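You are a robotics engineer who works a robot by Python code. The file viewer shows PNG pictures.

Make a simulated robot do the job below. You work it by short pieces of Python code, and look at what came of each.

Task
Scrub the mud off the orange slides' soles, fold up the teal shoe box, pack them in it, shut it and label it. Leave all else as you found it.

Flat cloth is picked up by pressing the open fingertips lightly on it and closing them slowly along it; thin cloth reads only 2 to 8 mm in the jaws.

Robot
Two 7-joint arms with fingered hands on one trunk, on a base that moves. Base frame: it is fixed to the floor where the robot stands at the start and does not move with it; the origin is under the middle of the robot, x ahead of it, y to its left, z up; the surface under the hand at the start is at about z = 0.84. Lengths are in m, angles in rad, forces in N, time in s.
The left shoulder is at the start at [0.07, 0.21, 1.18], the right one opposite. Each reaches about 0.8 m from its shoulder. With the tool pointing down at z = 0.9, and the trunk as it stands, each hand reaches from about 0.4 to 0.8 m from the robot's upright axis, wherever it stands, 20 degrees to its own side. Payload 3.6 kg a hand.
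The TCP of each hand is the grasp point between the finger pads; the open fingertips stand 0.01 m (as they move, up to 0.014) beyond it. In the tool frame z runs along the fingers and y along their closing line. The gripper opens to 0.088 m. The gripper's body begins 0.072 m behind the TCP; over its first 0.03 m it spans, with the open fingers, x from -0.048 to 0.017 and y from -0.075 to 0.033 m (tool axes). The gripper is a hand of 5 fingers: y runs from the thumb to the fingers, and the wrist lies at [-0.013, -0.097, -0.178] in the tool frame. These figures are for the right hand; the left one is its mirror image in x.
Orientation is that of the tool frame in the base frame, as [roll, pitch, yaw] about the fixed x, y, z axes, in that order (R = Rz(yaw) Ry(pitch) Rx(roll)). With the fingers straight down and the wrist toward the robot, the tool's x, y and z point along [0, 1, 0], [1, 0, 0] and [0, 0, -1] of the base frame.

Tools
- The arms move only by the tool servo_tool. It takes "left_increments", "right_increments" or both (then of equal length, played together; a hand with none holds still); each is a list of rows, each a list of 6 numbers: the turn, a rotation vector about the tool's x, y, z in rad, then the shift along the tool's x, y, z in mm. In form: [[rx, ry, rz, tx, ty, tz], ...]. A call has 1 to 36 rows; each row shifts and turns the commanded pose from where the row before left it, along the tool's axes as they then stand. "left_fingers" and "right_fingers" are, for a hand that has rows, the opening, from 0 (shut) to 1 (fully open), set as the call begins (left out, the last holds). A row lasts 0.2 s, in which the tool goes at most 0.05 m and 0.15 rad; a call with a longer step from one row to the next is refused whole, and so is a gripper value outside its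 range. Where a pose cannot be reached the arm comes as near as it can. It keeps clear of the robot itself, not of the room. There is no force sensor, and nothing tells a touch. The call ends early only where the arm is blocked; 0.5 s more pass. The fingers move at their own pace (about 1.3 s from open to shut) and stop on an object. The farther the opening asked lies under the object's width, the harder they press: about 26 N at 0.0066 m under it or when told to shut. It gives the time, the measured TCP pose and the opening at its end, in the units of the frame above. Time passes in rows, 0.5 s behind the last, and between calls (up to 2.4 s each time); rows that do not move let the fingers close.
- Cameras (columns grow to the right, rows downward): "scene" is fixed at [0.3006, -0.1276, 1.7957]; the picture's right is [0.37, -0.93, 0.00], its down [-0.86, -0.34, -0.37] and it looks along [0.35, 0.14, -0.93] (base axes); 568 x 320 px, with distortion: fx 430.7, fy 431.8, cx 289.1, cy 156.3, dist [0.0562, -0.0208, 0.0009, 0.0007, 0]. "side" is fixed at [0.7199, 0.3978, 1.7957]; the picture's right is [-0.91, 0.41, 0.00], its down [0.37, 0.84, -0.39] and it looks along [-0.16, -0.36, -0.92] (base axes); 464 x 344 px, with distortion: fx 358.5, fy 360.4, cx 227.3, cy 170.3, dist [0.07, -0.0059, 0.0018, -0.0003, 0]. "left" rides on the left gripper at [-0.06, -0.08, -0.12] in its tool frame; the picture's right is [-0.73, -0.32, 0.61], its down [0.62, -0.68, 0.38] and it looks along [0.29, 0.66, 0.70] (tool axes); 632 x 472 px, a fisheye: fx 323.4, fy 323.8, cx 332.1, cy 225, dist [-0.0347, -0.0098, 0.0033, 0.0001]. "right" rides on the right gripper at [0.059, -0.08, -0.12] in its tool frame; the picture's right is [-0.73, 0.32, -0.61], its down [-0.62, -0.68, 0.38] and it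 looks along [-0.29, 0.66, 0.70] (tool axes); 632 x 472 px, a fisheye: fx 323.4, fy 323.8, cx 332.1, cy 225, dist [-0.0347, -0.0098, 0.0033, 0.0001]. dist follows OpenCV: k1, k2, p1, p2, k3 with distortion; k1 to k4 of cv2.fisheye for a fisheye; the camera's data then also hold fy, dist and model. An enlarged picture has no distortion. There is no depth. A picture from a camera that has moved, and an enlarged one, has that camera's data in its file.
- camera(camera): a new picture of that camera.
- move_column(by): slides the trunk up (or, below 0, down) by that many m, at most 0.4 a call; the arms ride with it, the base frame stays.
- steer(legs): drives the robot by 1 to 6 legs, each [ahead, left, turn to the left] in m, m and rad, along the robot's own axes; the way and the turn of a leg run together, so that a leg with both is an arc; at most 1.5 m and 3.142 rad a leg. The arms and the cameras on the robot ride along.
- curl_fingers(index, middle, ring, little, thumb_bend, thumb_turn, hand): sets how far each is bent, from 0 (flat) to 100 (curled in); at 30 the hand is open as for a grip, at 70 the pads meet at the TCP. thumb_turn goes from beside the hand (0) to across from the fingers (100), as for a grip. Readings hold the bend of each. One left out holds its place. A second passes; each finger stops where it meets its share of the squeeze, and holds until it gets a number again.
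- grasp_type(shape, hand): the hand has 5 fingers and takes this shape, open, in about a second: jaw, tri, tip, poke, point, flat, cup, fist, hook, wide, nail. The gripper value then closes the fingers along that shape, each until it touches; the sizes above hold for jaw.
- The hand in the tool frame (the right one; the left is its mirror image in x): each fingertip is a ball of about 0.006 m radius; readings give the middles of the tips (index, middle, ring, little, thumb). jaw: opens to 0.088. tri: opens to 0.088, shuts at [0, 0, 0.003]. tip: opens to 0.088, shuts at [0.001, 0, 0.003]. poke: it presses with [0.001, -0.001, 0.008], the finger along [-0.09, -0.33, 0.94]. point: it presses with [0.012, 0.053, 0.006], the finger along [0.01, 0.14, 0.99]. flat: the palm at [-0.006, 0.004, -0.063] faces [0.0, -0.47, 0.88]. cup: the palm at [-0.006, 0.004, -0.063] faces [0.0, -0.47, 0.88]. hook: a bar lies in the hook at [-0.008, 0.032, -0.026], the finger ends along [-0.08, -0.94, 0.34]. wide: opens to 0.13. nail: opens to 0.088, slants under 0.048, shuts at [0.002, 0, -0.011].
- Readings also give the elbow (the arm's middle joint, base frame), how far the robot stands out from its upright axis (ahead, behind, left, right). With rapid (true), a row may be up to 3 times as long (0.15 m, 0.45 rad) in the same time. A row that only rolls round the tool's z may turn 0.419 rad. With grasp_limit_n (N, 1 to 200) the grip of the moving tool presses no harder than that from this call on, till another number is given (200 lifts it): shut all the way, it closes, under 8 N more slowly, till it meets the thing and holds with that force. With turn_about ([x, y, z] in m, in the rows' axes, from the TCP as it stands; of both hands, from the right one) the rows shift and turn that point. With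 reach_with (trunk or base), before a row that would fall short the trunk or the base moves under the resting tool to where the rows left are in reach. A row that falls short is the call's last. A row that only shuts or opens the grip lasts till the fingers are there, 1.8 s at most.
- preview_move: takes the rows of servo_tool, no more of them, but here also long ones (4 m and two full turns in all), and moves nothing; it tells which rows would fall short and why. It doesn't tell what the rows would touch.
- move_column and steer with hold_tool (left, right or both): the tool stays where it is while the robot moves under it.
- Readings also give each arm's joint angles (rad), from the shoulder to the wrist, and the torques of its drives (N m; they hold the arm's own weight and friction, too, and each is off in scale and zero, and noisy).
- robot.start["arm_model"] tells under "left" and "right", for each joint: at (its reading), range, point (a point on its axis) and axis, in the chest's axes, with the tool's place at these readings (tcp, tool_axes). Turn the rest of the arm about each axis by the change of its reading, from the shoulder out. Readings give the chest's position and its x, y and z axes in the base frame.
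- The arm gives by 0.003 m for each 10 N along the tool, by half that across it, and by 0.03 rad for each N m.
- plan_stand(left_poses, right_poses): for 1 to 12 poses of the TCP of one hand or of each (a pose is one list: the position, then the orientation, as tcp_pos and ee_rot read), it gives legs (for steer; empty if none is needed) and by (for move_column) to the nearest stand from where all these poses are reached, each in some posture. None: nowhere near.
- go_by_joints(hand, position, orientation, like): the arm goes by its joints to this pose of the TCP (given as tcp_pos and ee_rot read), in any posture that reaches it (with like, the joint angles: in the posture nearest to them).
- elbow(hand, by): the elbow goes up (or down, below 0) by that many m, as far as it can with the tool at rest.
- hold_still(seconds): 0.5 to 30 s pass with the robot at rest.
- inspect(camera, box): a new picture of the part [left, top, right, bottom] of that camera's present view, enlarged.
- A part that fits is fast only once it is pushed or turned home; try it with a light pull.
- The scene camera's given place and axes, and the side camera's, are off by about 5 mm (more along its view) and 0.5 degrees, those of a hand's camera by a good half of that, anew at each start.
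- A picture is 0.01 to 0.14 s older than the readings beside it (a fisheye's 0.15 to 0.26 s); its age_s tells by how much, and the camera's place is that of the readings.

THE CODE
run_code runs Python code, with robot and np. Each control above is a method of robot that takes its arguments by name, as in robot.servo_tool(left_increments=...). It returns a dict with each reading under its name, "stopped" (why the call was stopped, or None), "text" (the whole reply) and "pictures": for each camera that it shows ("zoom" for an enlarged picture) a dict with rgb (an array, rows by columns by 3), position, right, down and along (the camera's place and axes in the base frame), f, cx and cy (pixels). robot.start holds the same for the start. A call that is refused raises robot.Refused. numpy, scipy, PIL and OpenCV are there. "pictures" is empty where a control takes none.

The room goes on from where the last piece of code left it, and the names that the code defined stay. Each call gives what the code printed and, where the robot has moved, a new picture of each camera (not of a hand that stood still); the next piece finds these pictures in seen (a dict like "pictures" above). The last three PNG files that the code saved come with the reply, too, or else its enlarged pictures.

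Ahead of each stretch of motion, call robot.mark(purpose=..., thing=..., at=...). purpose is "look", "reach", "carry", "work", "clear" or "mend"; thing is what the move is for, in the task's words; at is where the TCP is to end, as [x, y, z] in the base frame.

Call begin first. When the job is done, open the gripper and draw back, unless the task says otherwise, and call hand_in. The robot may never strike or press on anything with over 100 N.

Request:
begin()

```text
The code runs in /workdir/runs/start0.
clock: 0.0
left_tcp_pos: [0.4562, 0.3396, 1.0198]
left_ee_rot: [3.141, 0.002, 1.57]
left_opening: 0.0874
left_shape: jaw
left_bend: [30.0, 30.0, 30.0, 30.0, 30.0, 97.0]
left_fingertips: [[-0.005, 0.0489, 0.0018], [0.0091, 0.0502, 0.0035], [0.023, 0.0497, 0.0008], [0.0361, 0.0481, -0.0152], [0.0001, -0.0508, 0.001]]
left_joint angles: [0.412, 1.391, -0.255, 2.213, 1.121, -1.3, 0.707]
left_joint torques: [5.3, 7.6, 5.23, 0.39, -0.34, 0.44, -0.05]
left_elbow: [0.123, 0.5117, 1.135]
right_tcp_pos: [0.5894, -0.0281, 1.0764]
right_ee_rot: [-3.139, 0.002, 1.571]
right_opening: 0.0877
right_shape: jaw
right_bend: [30.0, 30.0, 30.0, 30.0, 30.0, 97.0]
right_fingertips: [[0.0047, 0.0487, 0.0019], [-0.0087, 0.0511, 0.0029], [-0.0224, 0.05, 0.0], [-0.0355, 0.0477, -0.0154], [0.0005, -0.0502, 0.0012]]
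right_joint angles: [1.744, 0.403, -1.56, 1.602, -2.018, 1.412, -1.909]
right_joint torques: [16.46, 0.04, 6.01, -1.21, -0.51, -0.32, -0.03]
right_elbow: [0.3588, -0.3048, 1.2326]
trunk travel left (down, up): [-0.716, 0.224]
robot x, y, heading: [0.0, -0.0018, 0.004]
stands out: [0.654, 0.267, 0.584, 0.363]
chest position: [0.0025, 0.002, 1.1783]
chest axes: [[1.0, 0.0, -0.0027], [0.0, 1.0, -0.0012], [0.0027, 0.0012, 1.0]]
at 0 s; pictures: scene, right, left, side
```

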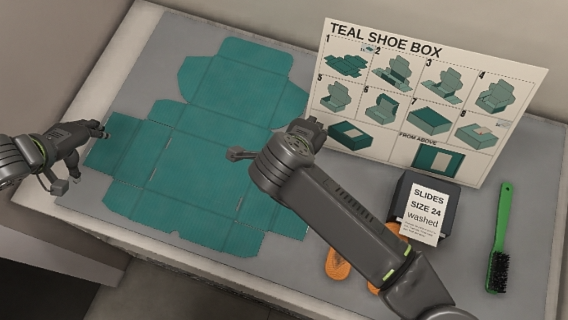

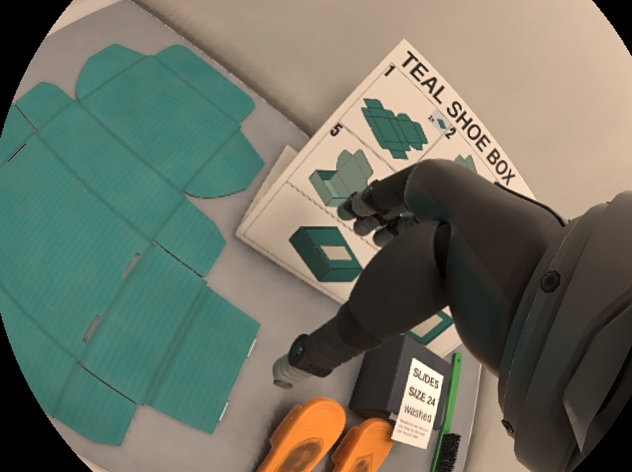

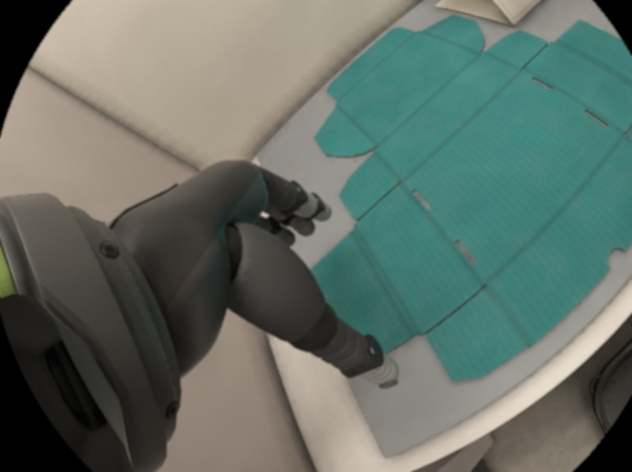

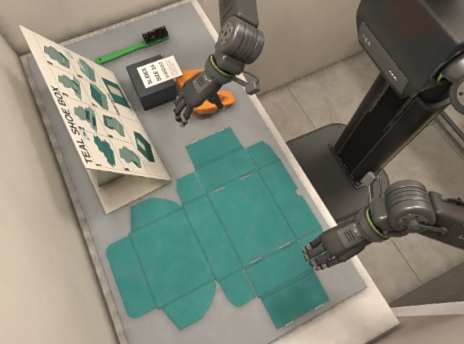

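```python
import os, cv2, json
from PIL import Image
print(os.getcwd())
print(robot.start.keys())
print(robot.start['arm_model'])
for k,v in robot.start['pictures'].items():
    print(k,{a:b for a,b in v.items() if a!='rgb'})
r=robot.inspect(camera='scene',box=[300,10,440,105])
print({a:b for a,b in r['pictures']['zoom'].items() if a!='rgb'}, r['pictures']['zoom']['rgb'].shape)
r=robot.inspect(camera='scene',box=[410,30,550,125])
r=robot.inspect(camera='scene',box=[300,90,500,200])
```

```text
/workdir/runs/start0
dict_keys(['stopped', 'text', 'clock', 'left_tcp_pos', 'left_ee_rot', 'left_opening', 'left_shape', 'left_bend', 'left_fingertips', 'left_joint angles', 'left_joint torques', 'left_elbow', 'right_tcp_pos', 'right_ee_rot', 'right_opening', 'right_shape', 'right_bend', 'right_fingertips', 'right_joint angles', 'right_joint torques', 'right_elbow', 'trunk travel left (down, up)', 'robot x, y, heading', 'stands out', 'chest position', 'chest axes', 'pictures', 'arm_model'])
{'left': {'at': [0.4126, 1.3905, -0.25412, 2.2136, 1.12102, -1.29957, 0.70721], 'range': [[-1.15192, 2.96706], [-0.40143, 2.56563], [-2.56563, 2.56563], [0.03491, 2.51327], [-2.86234, 2.86234], [-1.41372, 1.41372], [-3.00197, 3.00197]], 'point': [[0.0668, 0.141, 0.0005], [0.0668, 0.2089, 0.0006], [0.0735, 0.2995, -0.0144], [0.1177, 0.5094, -0.0446], [0.2061, 0.4732, -0.0242], [0.3537, 0.3492, 0.0212], [0.3869, 0.3493, -0.0226]], 'axis': [[0.0, -1.0, -0.0012], [0.915, -0.0005, 0.4035], [-0.0724, -0.984, 0.163], [0.1542, -0.1725, -0.9729], [-0.7453, 0.6261, -0.2291], [-0.5171, -0.7598, -0.3941], [-0.6052, -0.0011, 0.7961]], 'slides': [False, False, False, False, False, False, False], 'tcp': [0.4513, 0.3369, -0.1563], 'tool_axes': [[-0.0001, 1.0, 0.0012], [1.0, 0.0001, 0.0042], [0.0042, 0.0012, -1.0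]]}, 'right': {'at': [1.74271, 0.40352, -1.56067, 1.60221, -2.01673, 1.41267, -1.90887], 'range': [[-1.15192, 2.96706], [-0.40143, 2.56563], [-2.56563, 2.56563], [0.03491, 2.51327], [-2.86234, 2.86234], [-1.41372, 1.41372], [-3.00197, 3.00197]], 'point': [[0.0668, -0.1437, 0.0002], [0.0668, -0.2117, 0.0001], [0.1502, -0.2478, 0.0147], [0.3559, -0.3054, 0.0513], [0.4158, -0.2292, 0.0629], [0.4863, -0.0447, 0.0776], [0.5196, -0.0447, 0.0338]], 'axis': [[0.0, -1.0, -0.0012], [0.1738, 0.0011, -0.9848], [0.9057, -0.3928, 0.1593], [-0.1776, -0.0104, 0.984], [0.3562, 0.9315, 0.0741], [-0.751, 0.3326, -0.5704], [0.6051, 0.001, -0.7961]], 'slides': [False, False, False, False, False, False, False], 'tcp': [0.584, -0.0319, -0.0998], 'tool_axes': [[0.0001, 1.0, 0.0014], [1.0, -0.0001, 0.0042], [0.0042, 0.0014, -1.0]]}}
scene {'position': array([ 0.3006, -0.1276,  1.7957]), 'right': array([ 0.3679, -0.9299,  0.    ]), 'down': array([-0.8623, -0.3412, -0.3741]), 'along': array([ 0.3479,  0.1376, -0.9274]), 'f': 430.7, 'cx': 289.1, 'cy': 156.3, 'fy': 431.8, 'dist': array([ 0.0562, -0.0208,  0.0009,  0.0007,  0.    ]), 'model': 'radial', 'age_s': 0.076}
right {'position': array([0.5104, 0.0313, 1.1977]), 'right': array([ 0.3241, -0.7256,  0.6069]), 'down': array([-0.6834, -0.6233, -0.3803]), 'along': array([ 0.6542, -0.2915, -0.6979]), 'f': 323.4, 'cx': 332.1, 'cy': 225.0, 'fy': 323.8, 'dist': array([-0.0347, -0.0098,  0.0033,  0.0001]), 'model': 'fisheye', 'age_s': 0.231}
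left {'position': array([0.3762, 0.2786, 1.1397]), 'right': array([-0.3238, -0.727 , -0.6055]), 'down': array([-0.6826,  0.6227, -0.3827]), 'along': array([ 0.6553,  0.2894, -0.6978]), 'f': 323.4, 'cx': 332.1, 'cy': 225.0, 'fy': 323.8, 'dist': array([-0.0347, -0.0098,  0.0033,  0.0001]), 'model': 'fisheye', 'age_s': 0.248}
side {'position': array([0.7199, 0.3978, 1.7957]), 'right': array([-0.9141,  0.4054,  0.    ]), 'down': array([ 0.373,  0.841, -0.392]), 'along': array([-0.1589, -0.3583, -0.92  ]), 'f': 358.5, 'cx': 227.3, 'cy': 170.3, 'fy': 360.4, 'dist': array([ 0.07  , -0.0059,  0.0018, -0.0003,  0.    ]), 'model': 'radial', 'age_s': 0.108}
{'position': array([ 0.3006, -0.1276,  1.7957]), 'right': array([ 0.3679, -0.9299,  0.    ]), 'down': array([-0.8623, -0.3412, -0.3741]), 'along': array([ 0.3479,  0.1376, -0.9274]), 'f': 1457.3, 'cx': 12.3, 'cy': 491.1, 'age_s': 0.076} (319, 568, 3)
at 0 s; pictures: 002_zoom.png, 003_zoom.png, 004_zoom.png
```

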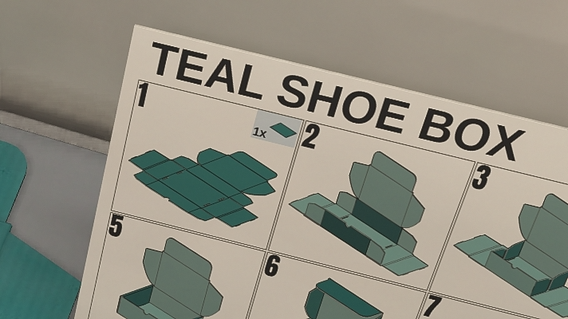

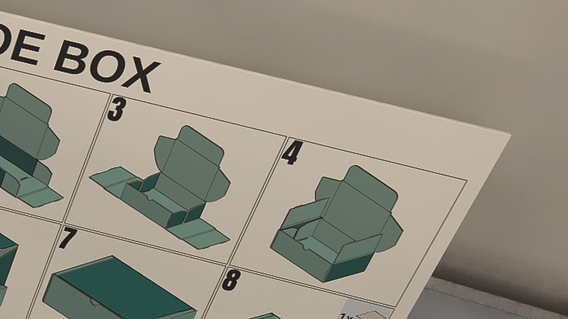

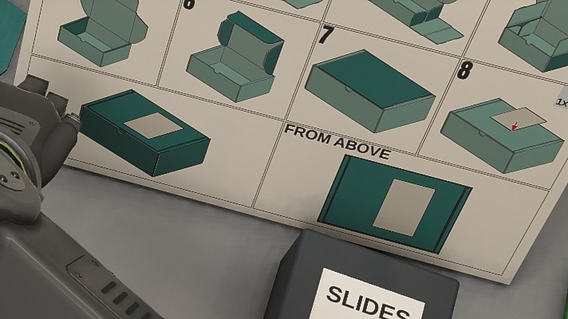

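```python
def zoom(cam,box,name=None,scale=2):
    r=robot.inspect(camera=cam,box=[int(b) for b in box]); p=r['pictures']['zoom']
    if name:
        im=Image.fromarray(p['rgb']); im=im.resize((im.width*scale,im.height*scale),Image.LANCZOS); im.save(name)
    return p
def sheet(ps,name,cols=2):
    h=max(p['rgb'].shape[0] for p in ps); w=max(p['rgb'].shape[1] for p in ps)
    rows=(len(ps)+cols-1)//cols
    S=np.zeros((h*rows,w*cols,3),np.uint8)
    for i,p in enumerate(ps):
        a=p['rgb']; S[(i//cols)*h:(i//cols)*h+a.shape[0],(i%cols)*w:(i%cols)*w+a.shape[1]]=a
    Image.fromarray(S).save(name)
ps=[zoom('scene',b) for b in ([305,30,400,84],[350,42,445,96],[395,55,490,109],[450,65,545,119],[290,70,385,124],[340,82,435,136])]
sheet(ps,'a.png')
ps=[zoom('scene',b) for b in ([385,95,480,149],[435,103,530,157],[300,110,395,164],[385,130,480,184])]
sheet(ps,'b.png')
ps=[zoom('scene',b) for b in ([370,165,500,250],[300,215,430,305],[450,170,560,310])]+[zoom('side',[110,30,250,130])]
sheet(ps,'c.png')
```

```text
at 0 s; pictures: a.png, b.png, c.png
```

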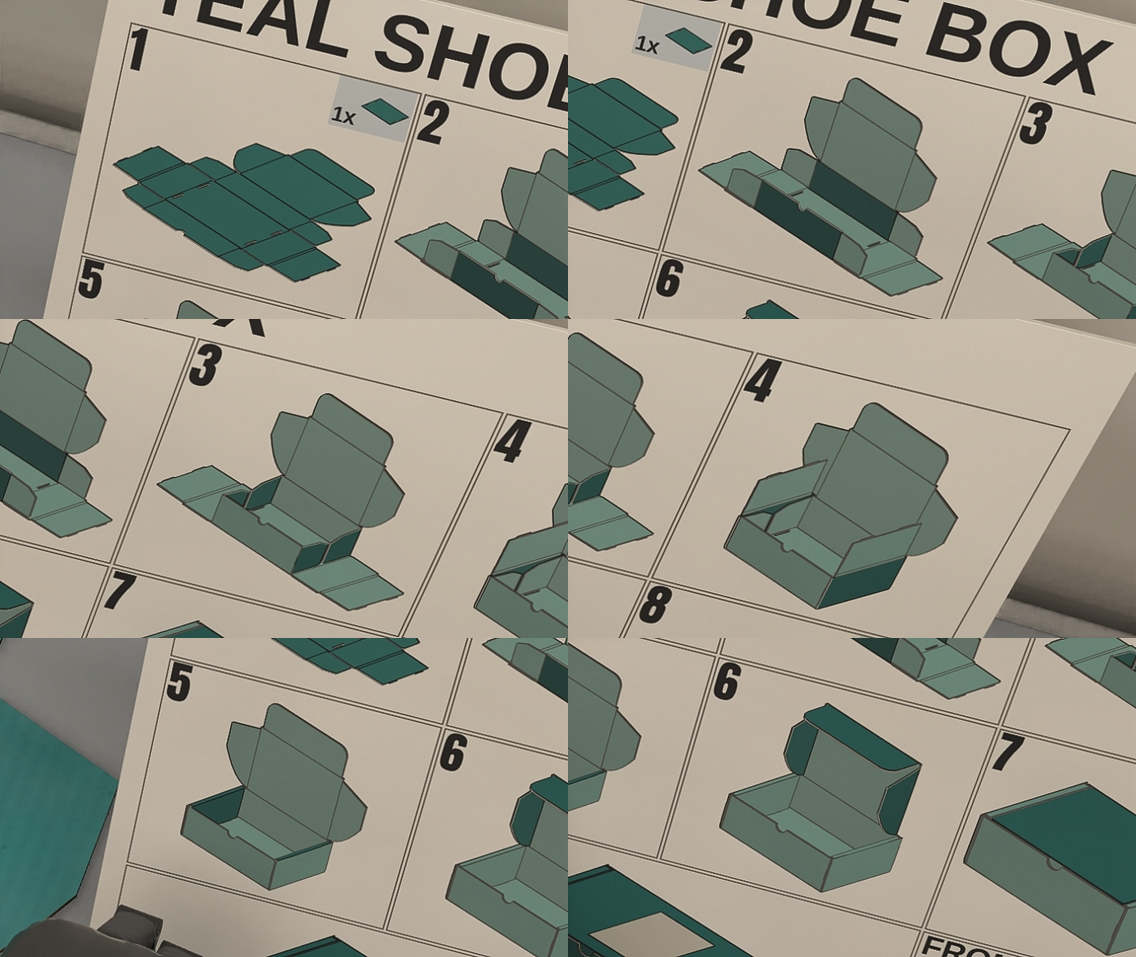

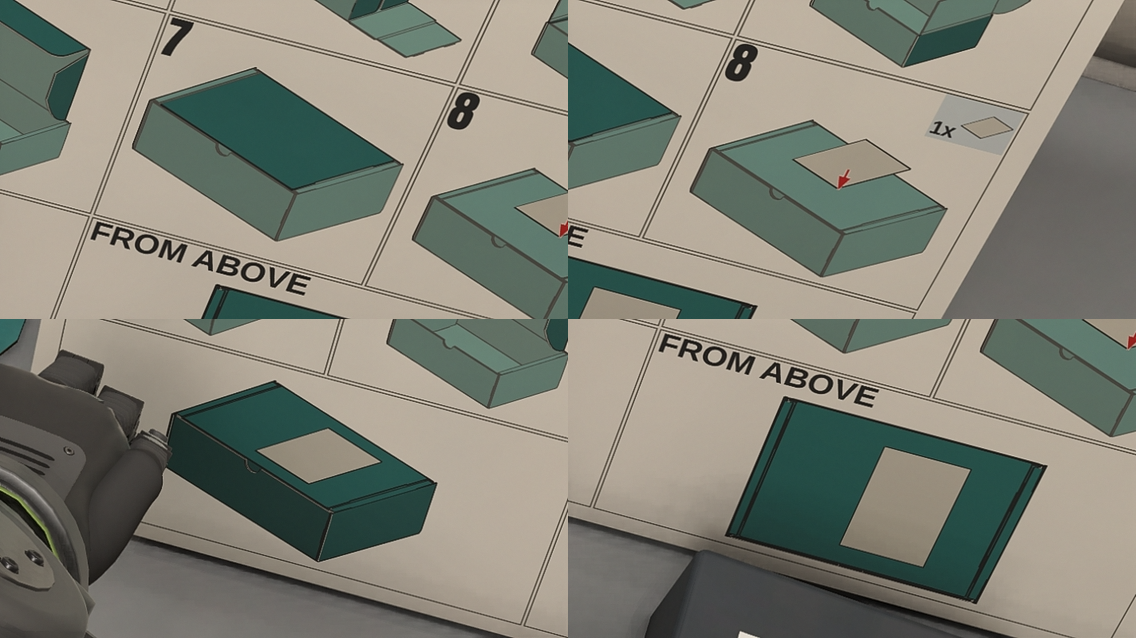

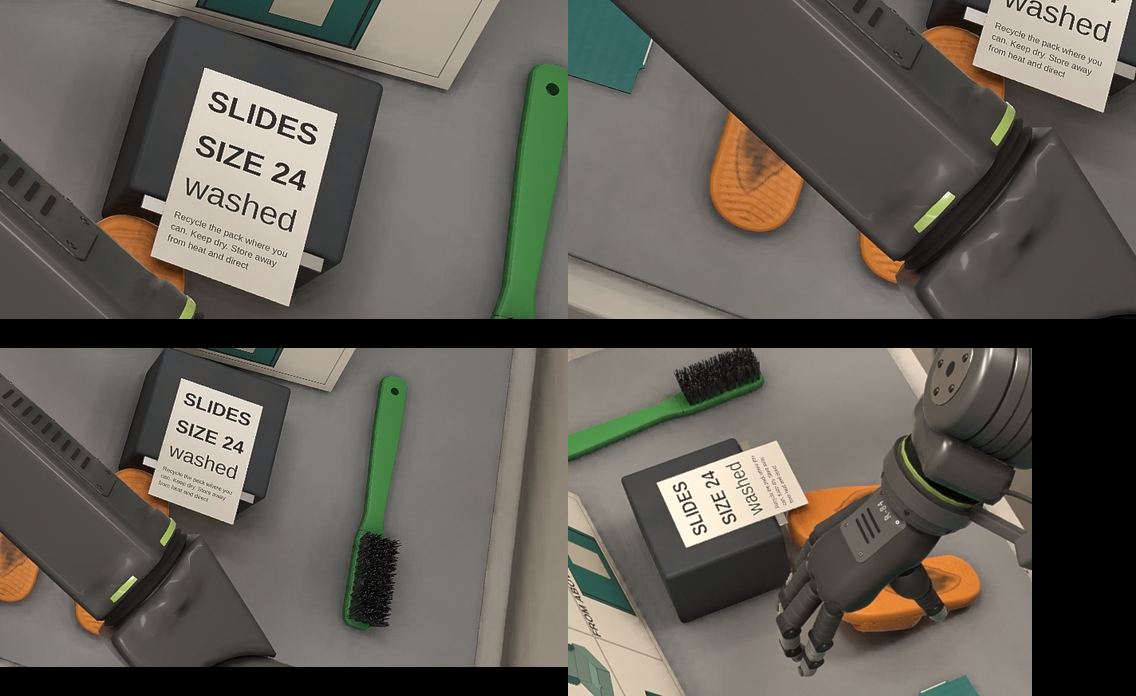

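```python
lib = r'''
import numpy as np, cv2
from PIL import Image, ImageDraw
from scipy.spatial.transform import Rotation as Rot
def camR(p): return np.stack([p['right'],p['down'],p['along']],0)
def proj(p,X):
    X=np.asarray(X,float); sh=X.shape[:-1]
    c=(X.reshape(-1,3)-p['position'])@camR(p).T
    fx=p['f']; fy=p.get('fy',fx); m=p.get('model',None)
    if m=='fisheye':
        r=np.hypot(c[:,0],c[:,1]); th=np.arctan2(r,c[:,2]); k=p['dist']
        thd=th*(1+k[0]*th**2+k[1]*th**4+k[2]*th**6+k[3]*th**8)
        s=thd/np.maximum(r,1e-9); x=c[:,0]*s; y=c[:,1]*s
        bad=th>1.45; x[bad]=1e3
    else:
        z=np.where(c[:,2]>1e-3,c[:,2],1e-3)
        x=c[:,0]/z; y=c[:,1]/z
        if m=='radial':
            k1,k2,p1,p2,k3=p['dist']; r2=np.minimum(x*x+y*y,1.5); g=1+k1*r2+k2*r2**2+k3*r2**3
            x,y=x*g+2*p1*x*y+p2*(r2+2*x*x), y*g+p1*(r2+2*y*y)+2*p2*x*y
    return np.stack([fx*x+p['cx'],fy*y+p['cy']],-1).reshape(sh+(2,))
def ray(p,uv):
    fx=p['f']; fy=p.get('fy',fx); m=p.get('model',None)
    K=np.array([[fx,0,p['cx']],[0,fy,p['cy']],[0,0,1.]])
    if m=='fisheye':
        x=(uv[0]-p['cx'])/fx; y=(uv[1]-p['cy'])/fy; thd=np.hypot(x,y); th=thd; k=p['dist']
        for i in range(30): th=thd/(1+k[0]*th**2+k[1]*th**4+k[2]*th**6+k[3]*th**8)
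        d=np.array([x/max(thd,1e-9)*np.sin(th),y/max(thd,1e-9)*np.sin(th),np.cos(th)])
    elif m=='radial':
        q=cv2.undistortPoints(np.array([[uv]],float),K,np.array(p['dist']))[0,0]; d=np.array([q[0],q[1],1])
    else: d=np.array([(uv[0]-p['cx'])/fx,(uv[1]-p['cy'])/fy,1])
    d=camR(p).T@d; return d/np.linalg.norm(d)
def onz(p,uv,z):
    d=ray(p,uv); return p['position']+d*(z-p['position'][2])/d[2]
def onplane(p,uv,P0,n):
    d=ray(p,uv); n=np.asarray(n,float); return p['position']+d*((np.asarray(P0)-p['position'])@n)/(d@n)
def tri(*obs):
    A=np.zeros((3,3)); b=np.zeros(3)
    for p,uv in obs:
        d=ray(p,uv); M=np.eye(3)-np.outer(d,d); A+=M; b+=M@p['position']
    X=np.linalg.solve(A,b)
    e=[np.linalg.norm(np.cross(X-p['position'],ray(p,uv))) for p,uv in obs]
    return X,np.round(e,4)
def ortho(ps,x0,x1,y0,y1,z,res=0.001,grid=0.05,name=None):
    # picture: up = +x, right = -y
    if isinstance(ps,dict): ps=[ps]
    xs=np.arange(x1,x0,-res); ys=np.arange(y1,y0,-res)
    X,Y=np.meshgrid(xs,ys,indexing='ij'); P=np.stack([X,Y,np.full_like(X,z)],-1)
    out=np.zeros(X.shape+(3,),np.uint8)
    for p in ps:
        uv=proj(p,P).astype(np.float32); h,w=p['rgb'].shape[:2]
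        ok=(uv[...,0]>=0)&(uv[...,0]<=w-1)&(uv[...,1]>=0)&(uv[...,1]<=h-1)
        im=cv2.remap(p['rgb'],uv[...,0],uv[...,1],cv2.INTER_CUBIC); out[ok]=im[ok]
    raw=out.copy()
    if grid:
        for gx in np.arange(np.ceil(x0/grid)*grid,x1,grid):
            for gy in np.arange(np.ceil(y0/grid)*grid,y1,grid):
                cv2.drawMarker(out,(int(round((y1-gy)/res)),int(round((x1-gx)/res))),(255,255,0),cv2.MARKER_CROSS,7,1)
            cv2.putText(out,'%.2f'%gx,(0,int((x1-gx)/res)+4),0,0.4,(255,255,0),1)
        for gy in np.arange(np.ceil(y0/grid)*grid,y1,grid):
            cv2.putText(out,'%.2f'%gy,(int((y1-gy)/res)-15,10),0,0.4,(255,255,0),1)
    if name: Image.fromarray(out).save(name)
    return out
def Rof(rpy): return Rot.from_euler('xyz',rpy).as_matrix()
def rpy(R): return Rot.from_matrix(R).as_euler('xyz')
def unit(v): v=np.asarray(v,float); return v/np.linalg.norm(v)
'''
open('lib.py','w').write(lib); exec(lib)
np.set_printoptions(precision=4,suppress=True,linewidth=160)
def tiles(cam,box,nx,ny):
    l,t,r,b=box; ps=[]
    for j in range(ny):
        for i in range(nx):
            ps.append(zoom(cam,[l+(r-l)*i/nx-2*(i>0),t+(b-t)*j/ny-2*(j>0),l+(r-l)*(i+1)/nx,t+(b-t)*(j+1)/ny]))
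    return ps
S0=tiles('scene',[0,0,568,320],4,4); D0=tiles('side',[0,0,464,344],4,4)
P0=robot.start['pictures']
ortho(S0,0.25,1.0,-0.65,0.6,0.84,name='a.png');ortho(D0,0.25,1.0,-0.65,0.6,0.84,name='b.png');
```

```text
at 0 s; pictures: a.png, b.png
```

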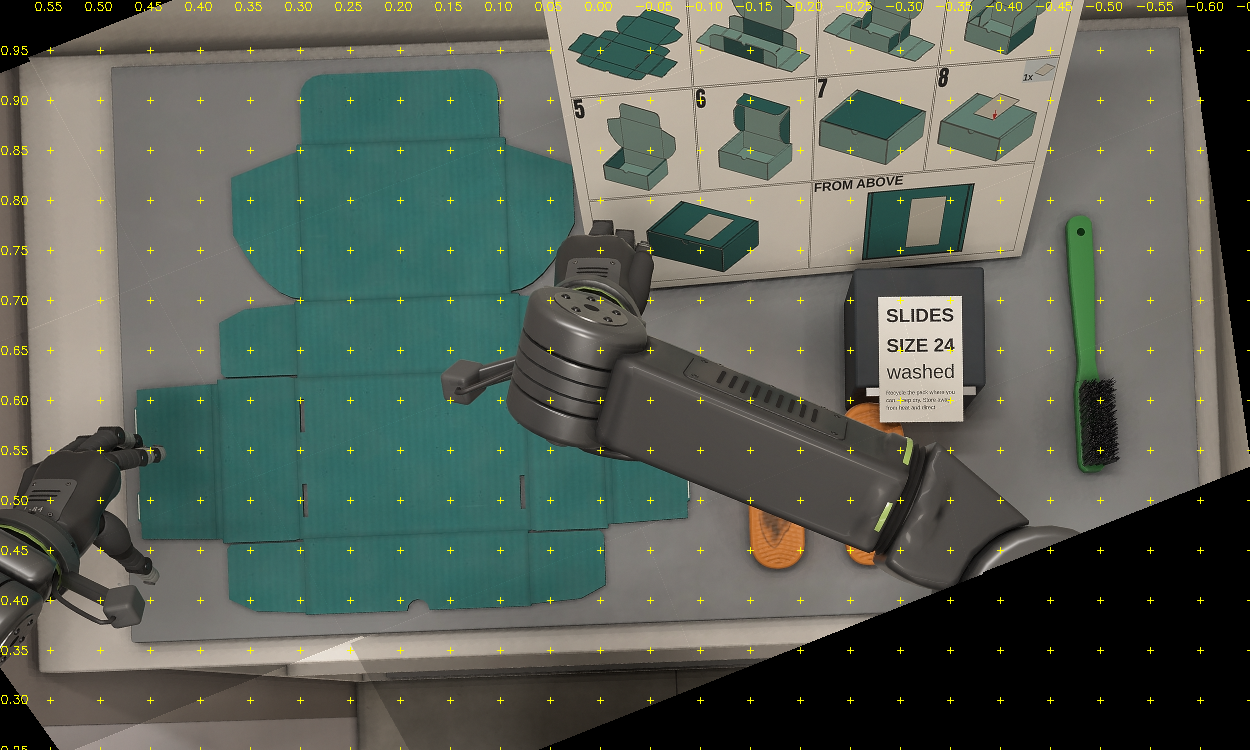

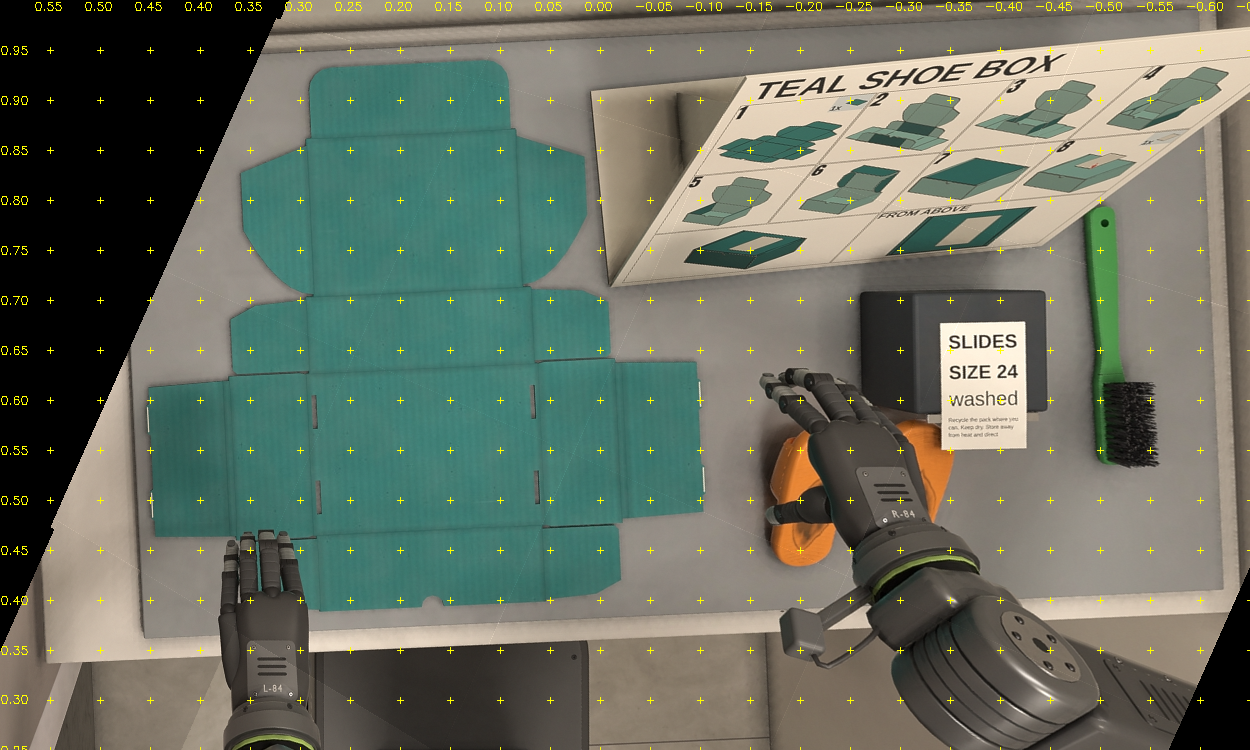

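```python
R0=tiles('right',[0,0,632,472],4,4); L0=tiles('left',[0,0,632,472],4,4)
print({a:b for a,b in R0[5].items() if a!='rgb'},R0[5]['rgb'].shape)
ortho(R0,0.25,1.0,-0.65,0.6,0.84,name='a.png');ortho(L0,0.25,1.0,-0.65,0.6,0.84,name='b.png');
```

```text
{'position': array([0.5104, 0.0313, 1.1977]), 'right': array([ 0.3241, -0.7256,  0.6069]), 'down': array([-0.6834, -0.6233, -0.3803]), 'along': array([ 0.6542, -0.2915, -0.6979]), 'f': 1058.0, 'cx': 684.8, 'cy': 507.3, 'age_s': 0.231} (632, 632, 3)
at 0 s; pictures: a.png, b.png
```

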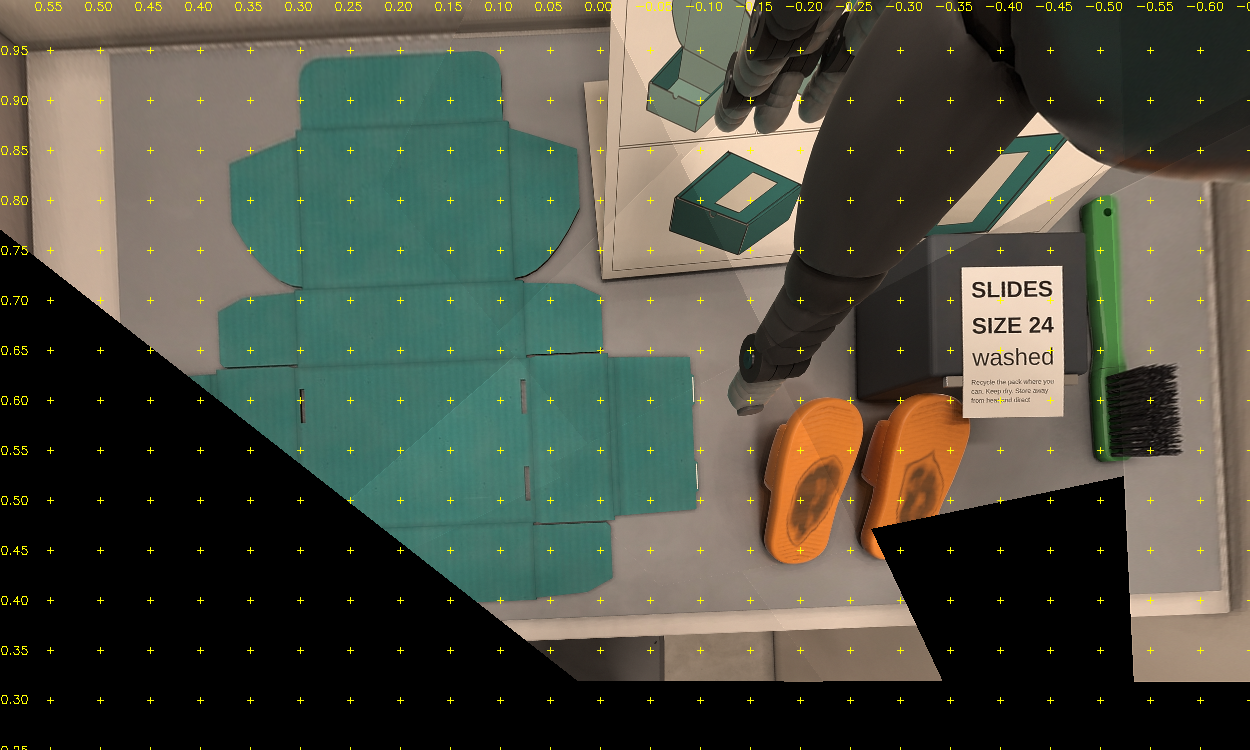

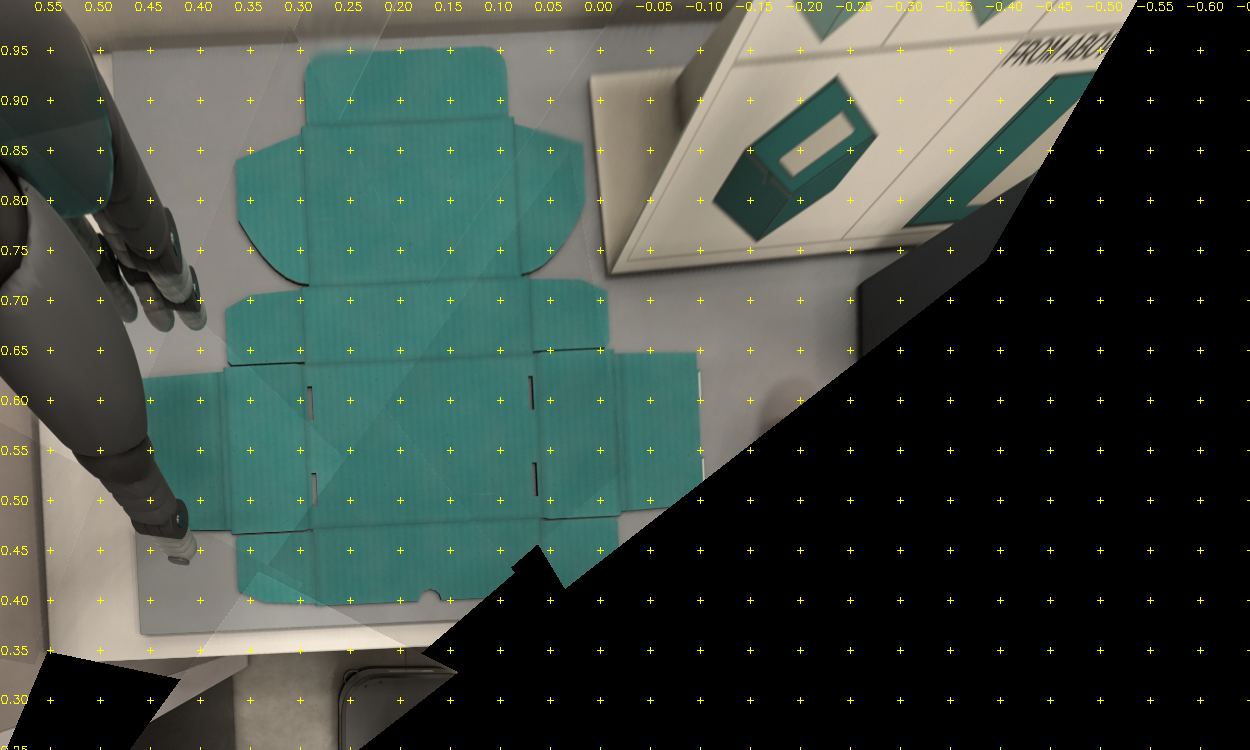

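```python
p1=zoom('right',[250,370,400,472]); p2=zoom('right',[340,325,480,472])
sheet([p1,p2],'a.png')
p3=zoom('side',[165,60,245,125]); p4=zoom('side',[90,15,180,75]);p5=zoom('side',[120,45,200,115]);p6=zoom('scene',[465,225,535,300])
sheet([p3,p4,p5,p6],'b.png')
ortho(D0,0.37,0.97,-0.12,0.48,0.84,res=0.0005,name='c.png');
```

```text
at 0 s; pictures: a.png, b.png, c.png
```

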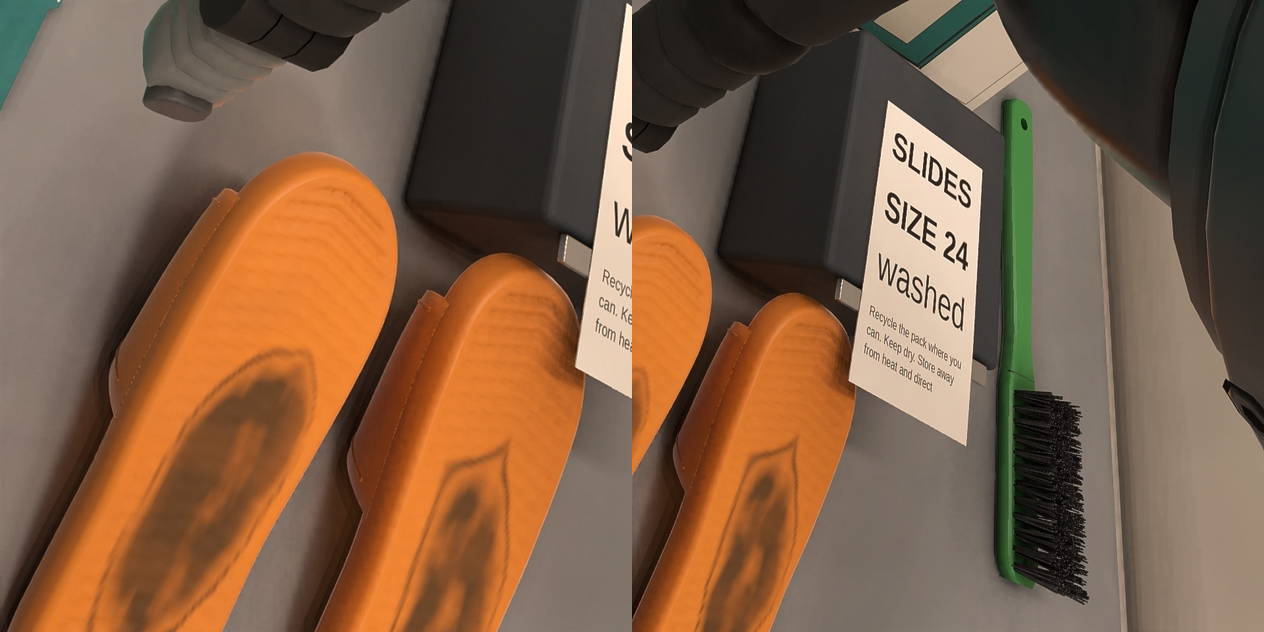

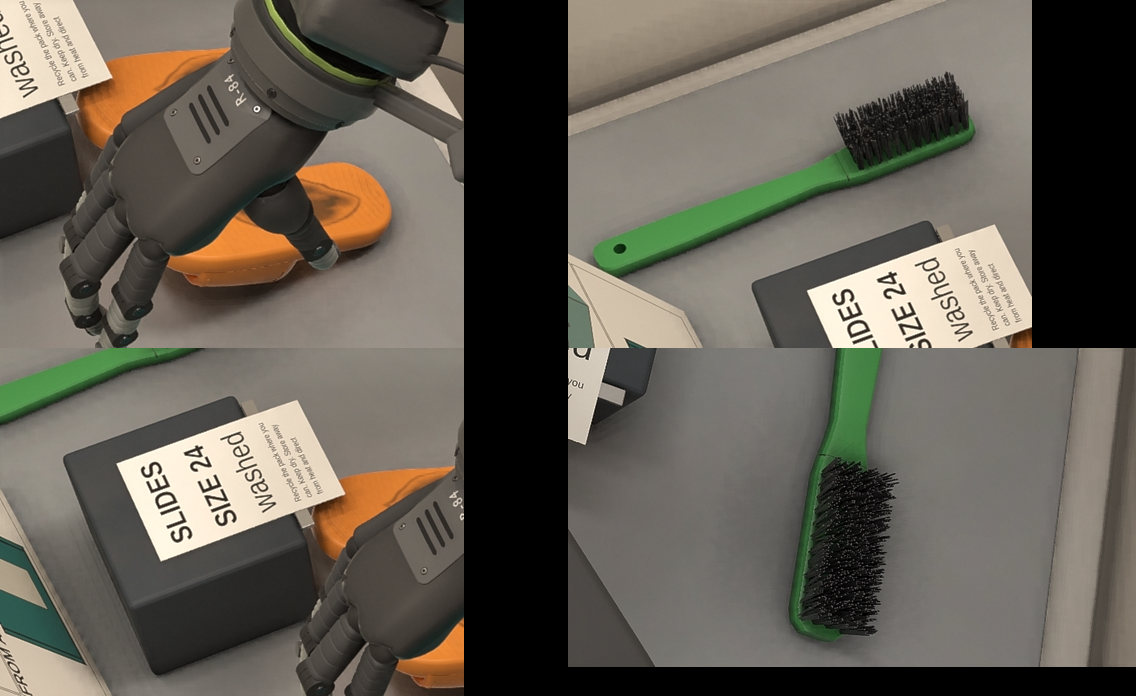

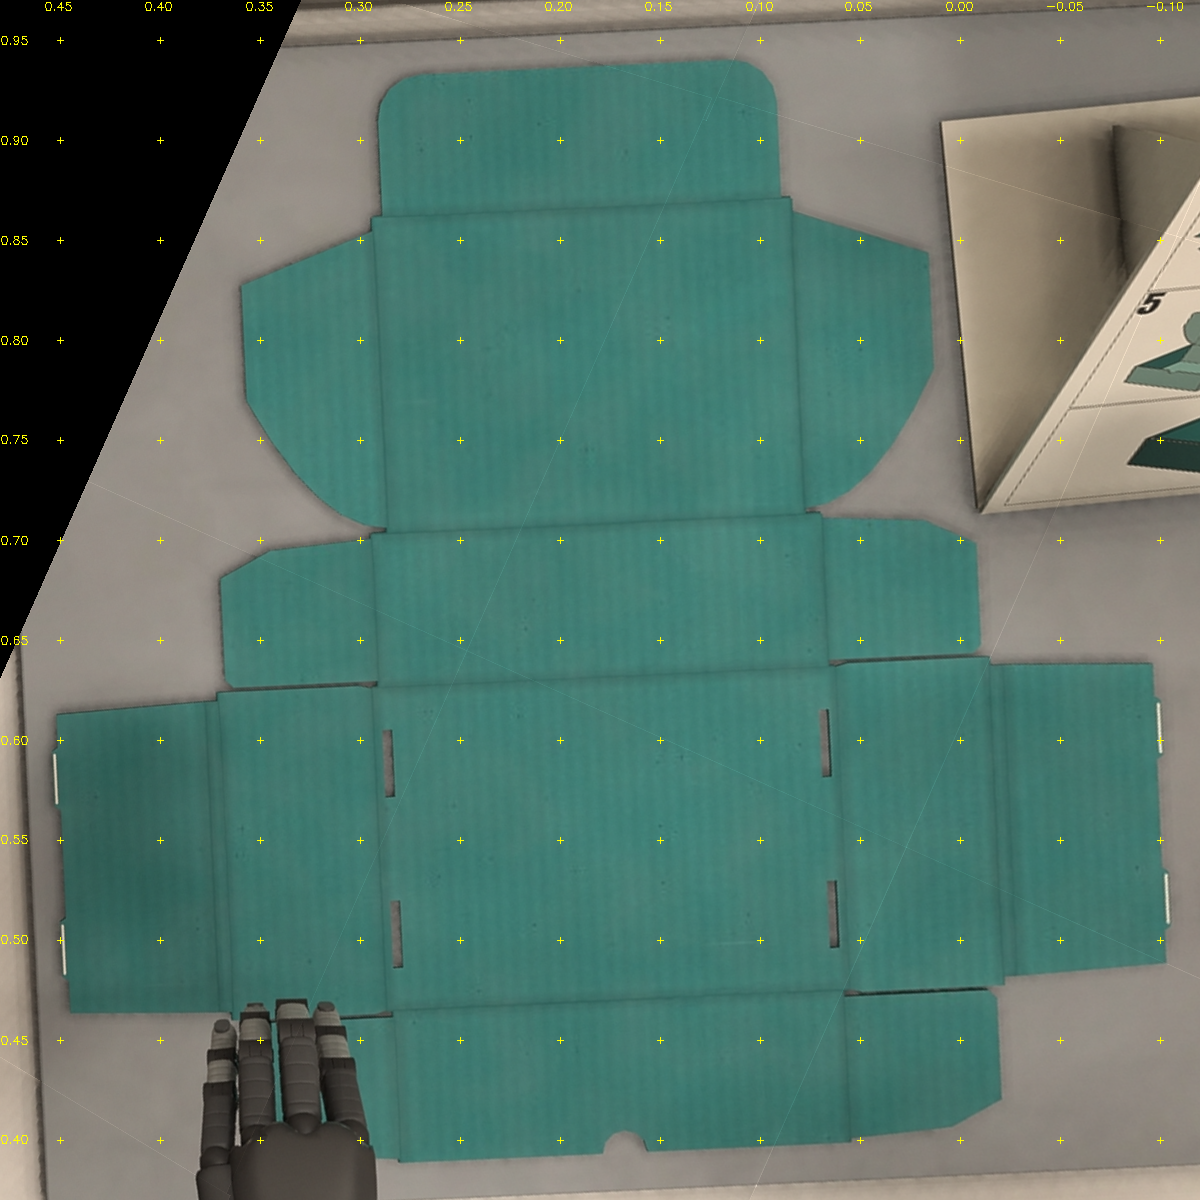

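```python
x0,x1,y0,y1,res=0.35,1.0,-0.15,0.50,0.0005
O={k:ortho(v,x0,x1,y0,y1,0.84,res=res,grid=0) for k,v in dict(scene=S0,side=D0,right=R0,left=L0).items()}
def teal(a):
    a=a.astype(np.float32); return cv2.GaussianBlur(np.clip((a[...,1]-a[...,0])/(a[...,1]+a[...,0]+10)*4,0,1),(0,0),1)
T={k:teal(v) for k,v in O.items()}
feat=[(0.588,0.2855),(0.503,0.282),(0.598,0.067),(0.513,0.0635),(0.40,0.167),(0.613,0.451),(0.464,0.445),(0.638,-0.096),(0.489,-0.103),(0.827,0.359),(0.843,0.016),(0.925,0.285),(0.935,0.098),(0.706,0.29),(0.715,0.074),(0.86,0.292),(0.87,0.087),(0.687,0.362),(0.703,0.0),(0.415,-0.012),(0.625,0.368),(0.642,-0.012),(0.475,-0.018)]
obs=[]
for i,(fx,fy) in enumerate(feat):
    r_=int((x1-fx)/res); c_=int((y1-fy)/res); h=42
    t=T['side'][r_-h:r_+h,c_-h:c_+h]
    obs.append((i,'side',(x1-r_*res,y1-c_*res)))
    s=''
    for k in ('scene','right','left'):
        m=50; W=T[k][max(r_-h-m,0):r_+h+m,max(c_-h-m,0):c_+h+m]; ro=max(r_-h-m,0); co=max(c_-h-m,0)
        M=cv2.matchTemplate(W,t,cv2.TM_CCOEFF_NORMED); _,mx,_,(u,v)=cv2.minMaxLoc(M)
        X=(x1-(ro+v+h)*res,y1-(co+u+h)*res)
        s+=' %s %.2f (%.1f,%.1f)'%(k,mx,(X[0]-(x1-r_*res))*1e3,(X[1]-(y1-c_*res))*1e3)
        if mx>0.93 or (i<4 and mx>0.7): obs.append((i,k,X))
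    print(i,feat[i],s)
ims=[ortho(v,0.5,0.8,-0.5,-0.2,0.84,res=0.0005,grid=0) for v in (S0,D0,R0)]
Image.fromarray(np.hstack(ims)).save('a.png')
```

```text
0 (0.588, 0.2855)  scene 0.98 (-4.0,12.0) right 0.99 (5.5,11.5) left 1.00 (8.0,4.0)
1 (0.503, 0.282)  scene 0.99 (-3.5,13.0) right 1.00 (-19.5,1.5) left 0.99 (7.0,4.0)
2 (0.598, 0.067)  scene 0.27 (0.5,19.0) right 0.97 (4.5,9.0) left 0.98 (8.0,2.0)
3 (0.513, 0.0635)  scene 0.99 (-5.0,13.5) right 0.97 (3.5,9.0) left 0.99 (7.5,2.0)
4 (0.4, 0.167)  scene 1.00 (-4.0,14.0) right 1.00 (-21.5,-9.5) left 1.00 (-25.0,9.0)
5 (0.613, 0.451)  scene 1.00 (25.0,-16.0) right 0.37 (-12.0,-17.0) left 0.99 (9.0,5.0)
6 (0.464, 0.445)  scene 1.00 (-2.5,13.5) right 0.00 (25.0,25.0) left 1.00 (25.0,12.5)
7 (0.638, -0.096)  scene 0.34 (-22.5,-15.0) right 1.00 (5.0,6.5) left 1.00 (9.5,0.5)
8 (0.489, -0.103)  scene 1.00 (15.5,-10.5) right 1.00 (2.5,7.0) left 1.00 (-19.5,-0.5)
9 (0.827, 0.359)  scene 1.00 (24.5,18.0) right 1.00 (8.5,11.0) left 1.00 (12.5,5.5)
10 (0.843, 0.016)  scene 1.00 (19.0,0.5) right 1.00 (8.0,7.5) left 0.99 (12.5,1.5)
11 (0.925, 0.285)  scene 1.00 (-7.0,9.5) right 0.99 (9.0,9.5) left 0.98 (14.0,4.5)
12 (0.935, 0.098)  scene 1.00 (-8.5,11.0) right 1.00 (23.0,-19.0) left 1.00 (13.5,2.0)
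13 (0.706, 0.29)  scene 0.99 (-5.0,11.0) right 0.99 (7.0,10.5) left 1.00 (10.0,4.5)
14 (0.715, 0.074)  scene 0.71 (-7.0,12.0) right 1.00 (6.5,8.5) left 0.98 (10.0,1.5)
15 (0.86, 0.292)  scene 1.00 (-6.0,9.5) right 0.99 (8.0,9.5) left 1.00 (12.5,4.5)
16 (0.87, 0.087)  scene 1.00 (-8.5,10.5) right 1.00 (7.5,7.5) left 1.00 (12.0,2.0)
17 (0.687, 0.362)  scene 1.00 (-4.0,11.5) right 1.00 (7.0,12.0) left 1.00 (10.0,5.0)
18 (0.703, 0.0)  scene 0.36 (11.5,-13.5) right 1.00 (6.0,7.5) left 1.00 (10.5,1.0)
19 (0.415, -0.012)  scene 1.00 (9.0,-17.0) right 1.00 (2.0,8.5) left 1.00 (-5.5,-6.0)
20 (0.625, 0.368)  scene 0.99 (-3.5,11.5) right 0.98 (6.5,12.0) left 0.99 (9.0,5.0)
21 (0.642, -0.012)  scene 0.08 (20.0,20.0) right 0.99 (5.0,7.5) left 0.99 (9.0,1.5)
22 (0.475, -0.018)  scene 1.00 (-5.5,14.5) right 0.98 (2.5,8.0) left 1.00 (7.0,1.0)
at 0 s; pictures: a.png
```

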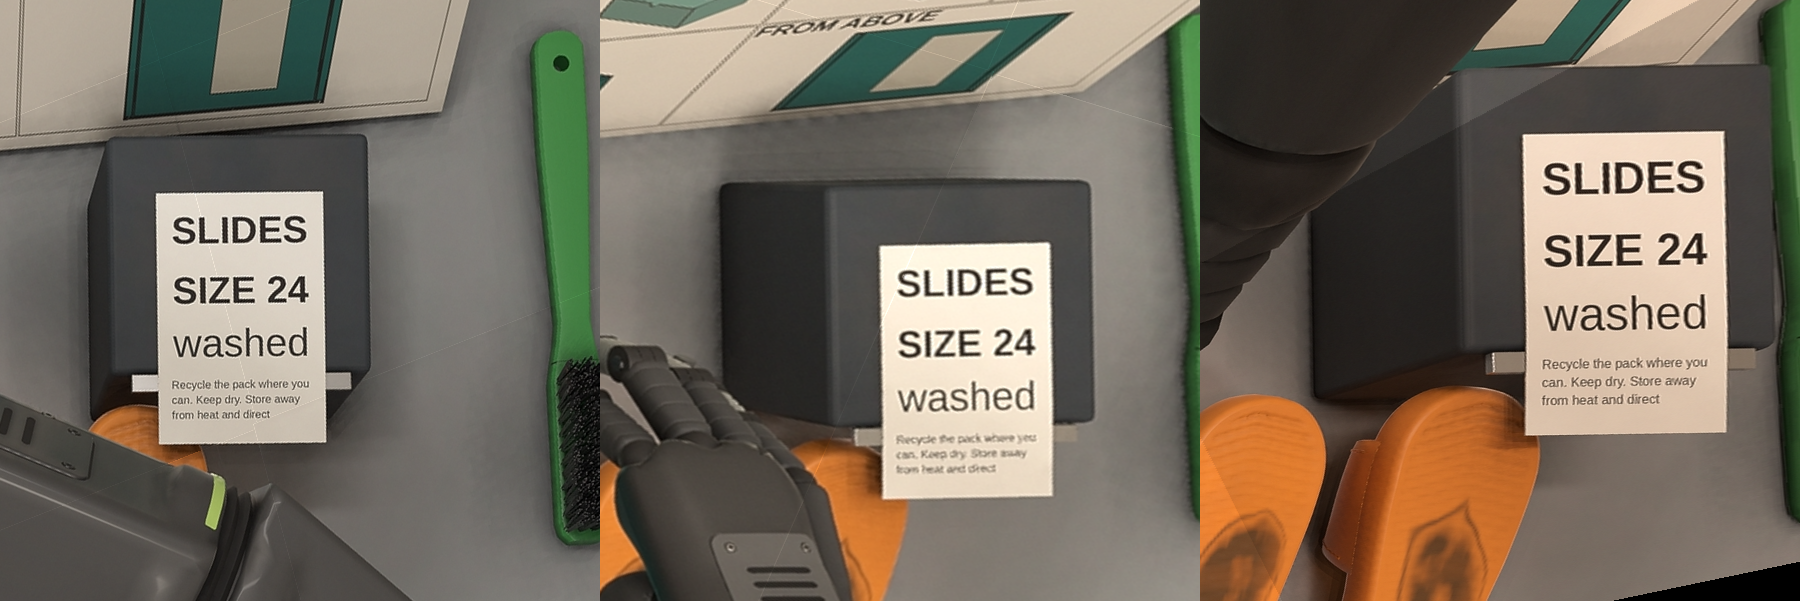

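```python
from scipy.optimize import least_squares
exp={'scene':(-5,12),'right':(6,9),'left':(10,3)}
good=[]
for i,k,X in obs:
    if k!='side':
        b=[o for o in obs if o[0]==i and o[1]=='side'][0][2]
        d=(np.array(X)-b)*1e3
        if np.linalg.norm(d-exp[k])>6: continue
    good.append((i,k,X))
n=len(feat)
lab={'scene':[(156,193),(323,191),(326.5,442.5),(159,444)],'side':[(879.5-600,245.5),(1050.5-600,242),(1053-600,496),(882-600,499)],'right':[(1523-1200,134),(1724.5-1200,131),(1727-1200,432),(1526-1200,435)]}
for k,v in lab.items():
    for j,(c,r) in enumerate(v): good.append((n+j,k,(0.8-r*0.0005,-0.2-c*0.0005)))
cams=['scene','side','right','left']
sig={'scene':(0.005,0.0087),'side':(0.005,0.0087),'right':(0.003,0.005),'left':(0.003,0.005)}
rays=[(i,cams.index(k),unit(np.array([X[0],X[1],0.84])-P0[k]['position'])) for i,k,X in good]
def unpack(v):
    return v[:24].reshape(4,6),v[24],v[25],v[26:].reshape(-1,2)
def resid(v):
    C,zb,zl,Q=unpack(v); out=[]
    Rs=[Rot.from_rotvec(c[3:]).as_matrix() for c in C]
    for i,ci,d in rays:
        z=zb if i<n else zl
        o=P0[cams[ci]]['position']+C[ci,:3]; dd=Rs[ci]@d
        p=o+dd*(z-o[2])/dd[2]; out+=list((p[:2]-Q[i])/0.0005)
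    for ci,k in enumerate(cams):
        out+=list(C[ci,:3]/sig[k][0]*1.5)+list(C[ci,3:]/sig[k][1]*1.5)
    return np.array(out)
v0=np.r_[np.zeros(24),0.84,0.92,np.array(feat+[(0.66,-0.27)]*4).ravel()]
sol=least_squares(resid,v0,loss='soft_l1'); C,zb,zl,Q=unpack(sol.x)
print(C,zb,zl,np.sqrt(np.mean(sol.fun[:-24]**2)))
cov=np.linalg.inv(sol.jac.T@sol.jac); print(np.sqrt(np.diag(cov))[24:30])
print(Q)
```

```text
[[ 0.0044 -0.0004  0.0013 -0.0054 -0.006   0.004 ]
 [ 0.0017 -0.0004 -0.003   0.0033  0.0011 -0.002 ]
 [-0.0014 -0.0009 -0.0011  0.0014 -0.0021  0.0023]
 [-0.0003  0.0014  0.0018 -0.0009  0.0022 -0.0026]] 0.8484951739263433 0.9226458661718068 0.33714874832286873
[0.0028 0.0026 0.0017 0.0018 0.0016 0.0017]
[[ 0.59    0.2898]
 [ 0.506   0.2866]
 [ 0.5993  0.0744]
 [ 0.5157  0.071 ]
 [ 0.4041  0.1737]
 [ 0.6152  0.4532]
 [ 0.4677  0.4483]
 [ 0.639  -0.0864]
 [ 0.4917 -0.093 ]
 [ 0.8264  0.3622]
 [ 0.8417  0.0239]
 [ 0.9233  0.2889]
 [ 0.9328  0.1045]
 [ 0.7066  0.2941]
 [ 0.7151  0.081 ]
 [ 0.8586  0.2956]
 [ 0.8678  0.0934]
 [ 0.6886  0.3654]
 [ 0.7033  0.008 ]
 [ 0.4189 -0.0033]
 [ 0.6269  0.3712]
 [ 0.6428 -0.0036]
 [ 0.4779 -0.0094]
 [ 0.6807 -0.2694]
 [ 0.682  -0.3465]
 [ 0.5666 -0.3478]
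 [ 0.5654 -0.2707]]
at 0 s; pictures: none, as the robot has not moved
```

```python
CAL={k:(C[i,:3].copy(),Rot.from_rotvec(C[i,3:]).as_matrix()) for i,k in enumerate(cams)}
Rc0={k:camR(P0[k]) for k in cams}
def fix(p,cam):
    if p.get('fixed'): return p
    q=dict(p); t,R=CAL[cam]
    if cam in('left','right'):
        M=camR(p).T@Rc0[cam]; t=M@t; R=M@R@M.T
    q['position']=p['position']+t
    for a in('right','down','along'): q[a]=R@p[a]
    q['fixed']=True; return q
S0=[fix(p,'scene') for p in S0];D0=[fix(p,'side') for p in D0];R0=[fix(p,'right') for p in R0];L0=[fix(p,'left') for p in L0]
def zoom(cam,box,name=None,scale=2):
    r=robot.inspect(camera=cam,box=[int(b) for b in box]); p=fix(r['pictures']['zoom'],cam)
    if name:
        im=Image.fromarray(p['rgb']); im=im.resize((im.width*scale,im.height*scale),Image.LANCZOS); im.save(name)
    return p
ps=[zoom('right',[255,330,345,400]),zoom('right',[325,175,415,255]),zoom('left',[335,325,415,400]),zoom('left',[250,175,345,255])]
sheet(ps,'a.png')
ps=[zoom('left',[570,225,632,300]),zoom('left',[400,310,500,400]),zoom('right',[170,330,275,440]),zoom('left',[350,400,450,472])]
sheet(ps,'b.png')
ps=[zoom('scene',[15,110,125,205]),zoom('side',[295,215,395,280]),zoom('scene',[220,110,335,200]),zoom('side',[165,60,265,135])]
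sheet(ps,'c.png')
```

```text
at 0 s; pictures: a.png, b.png, c.png
```

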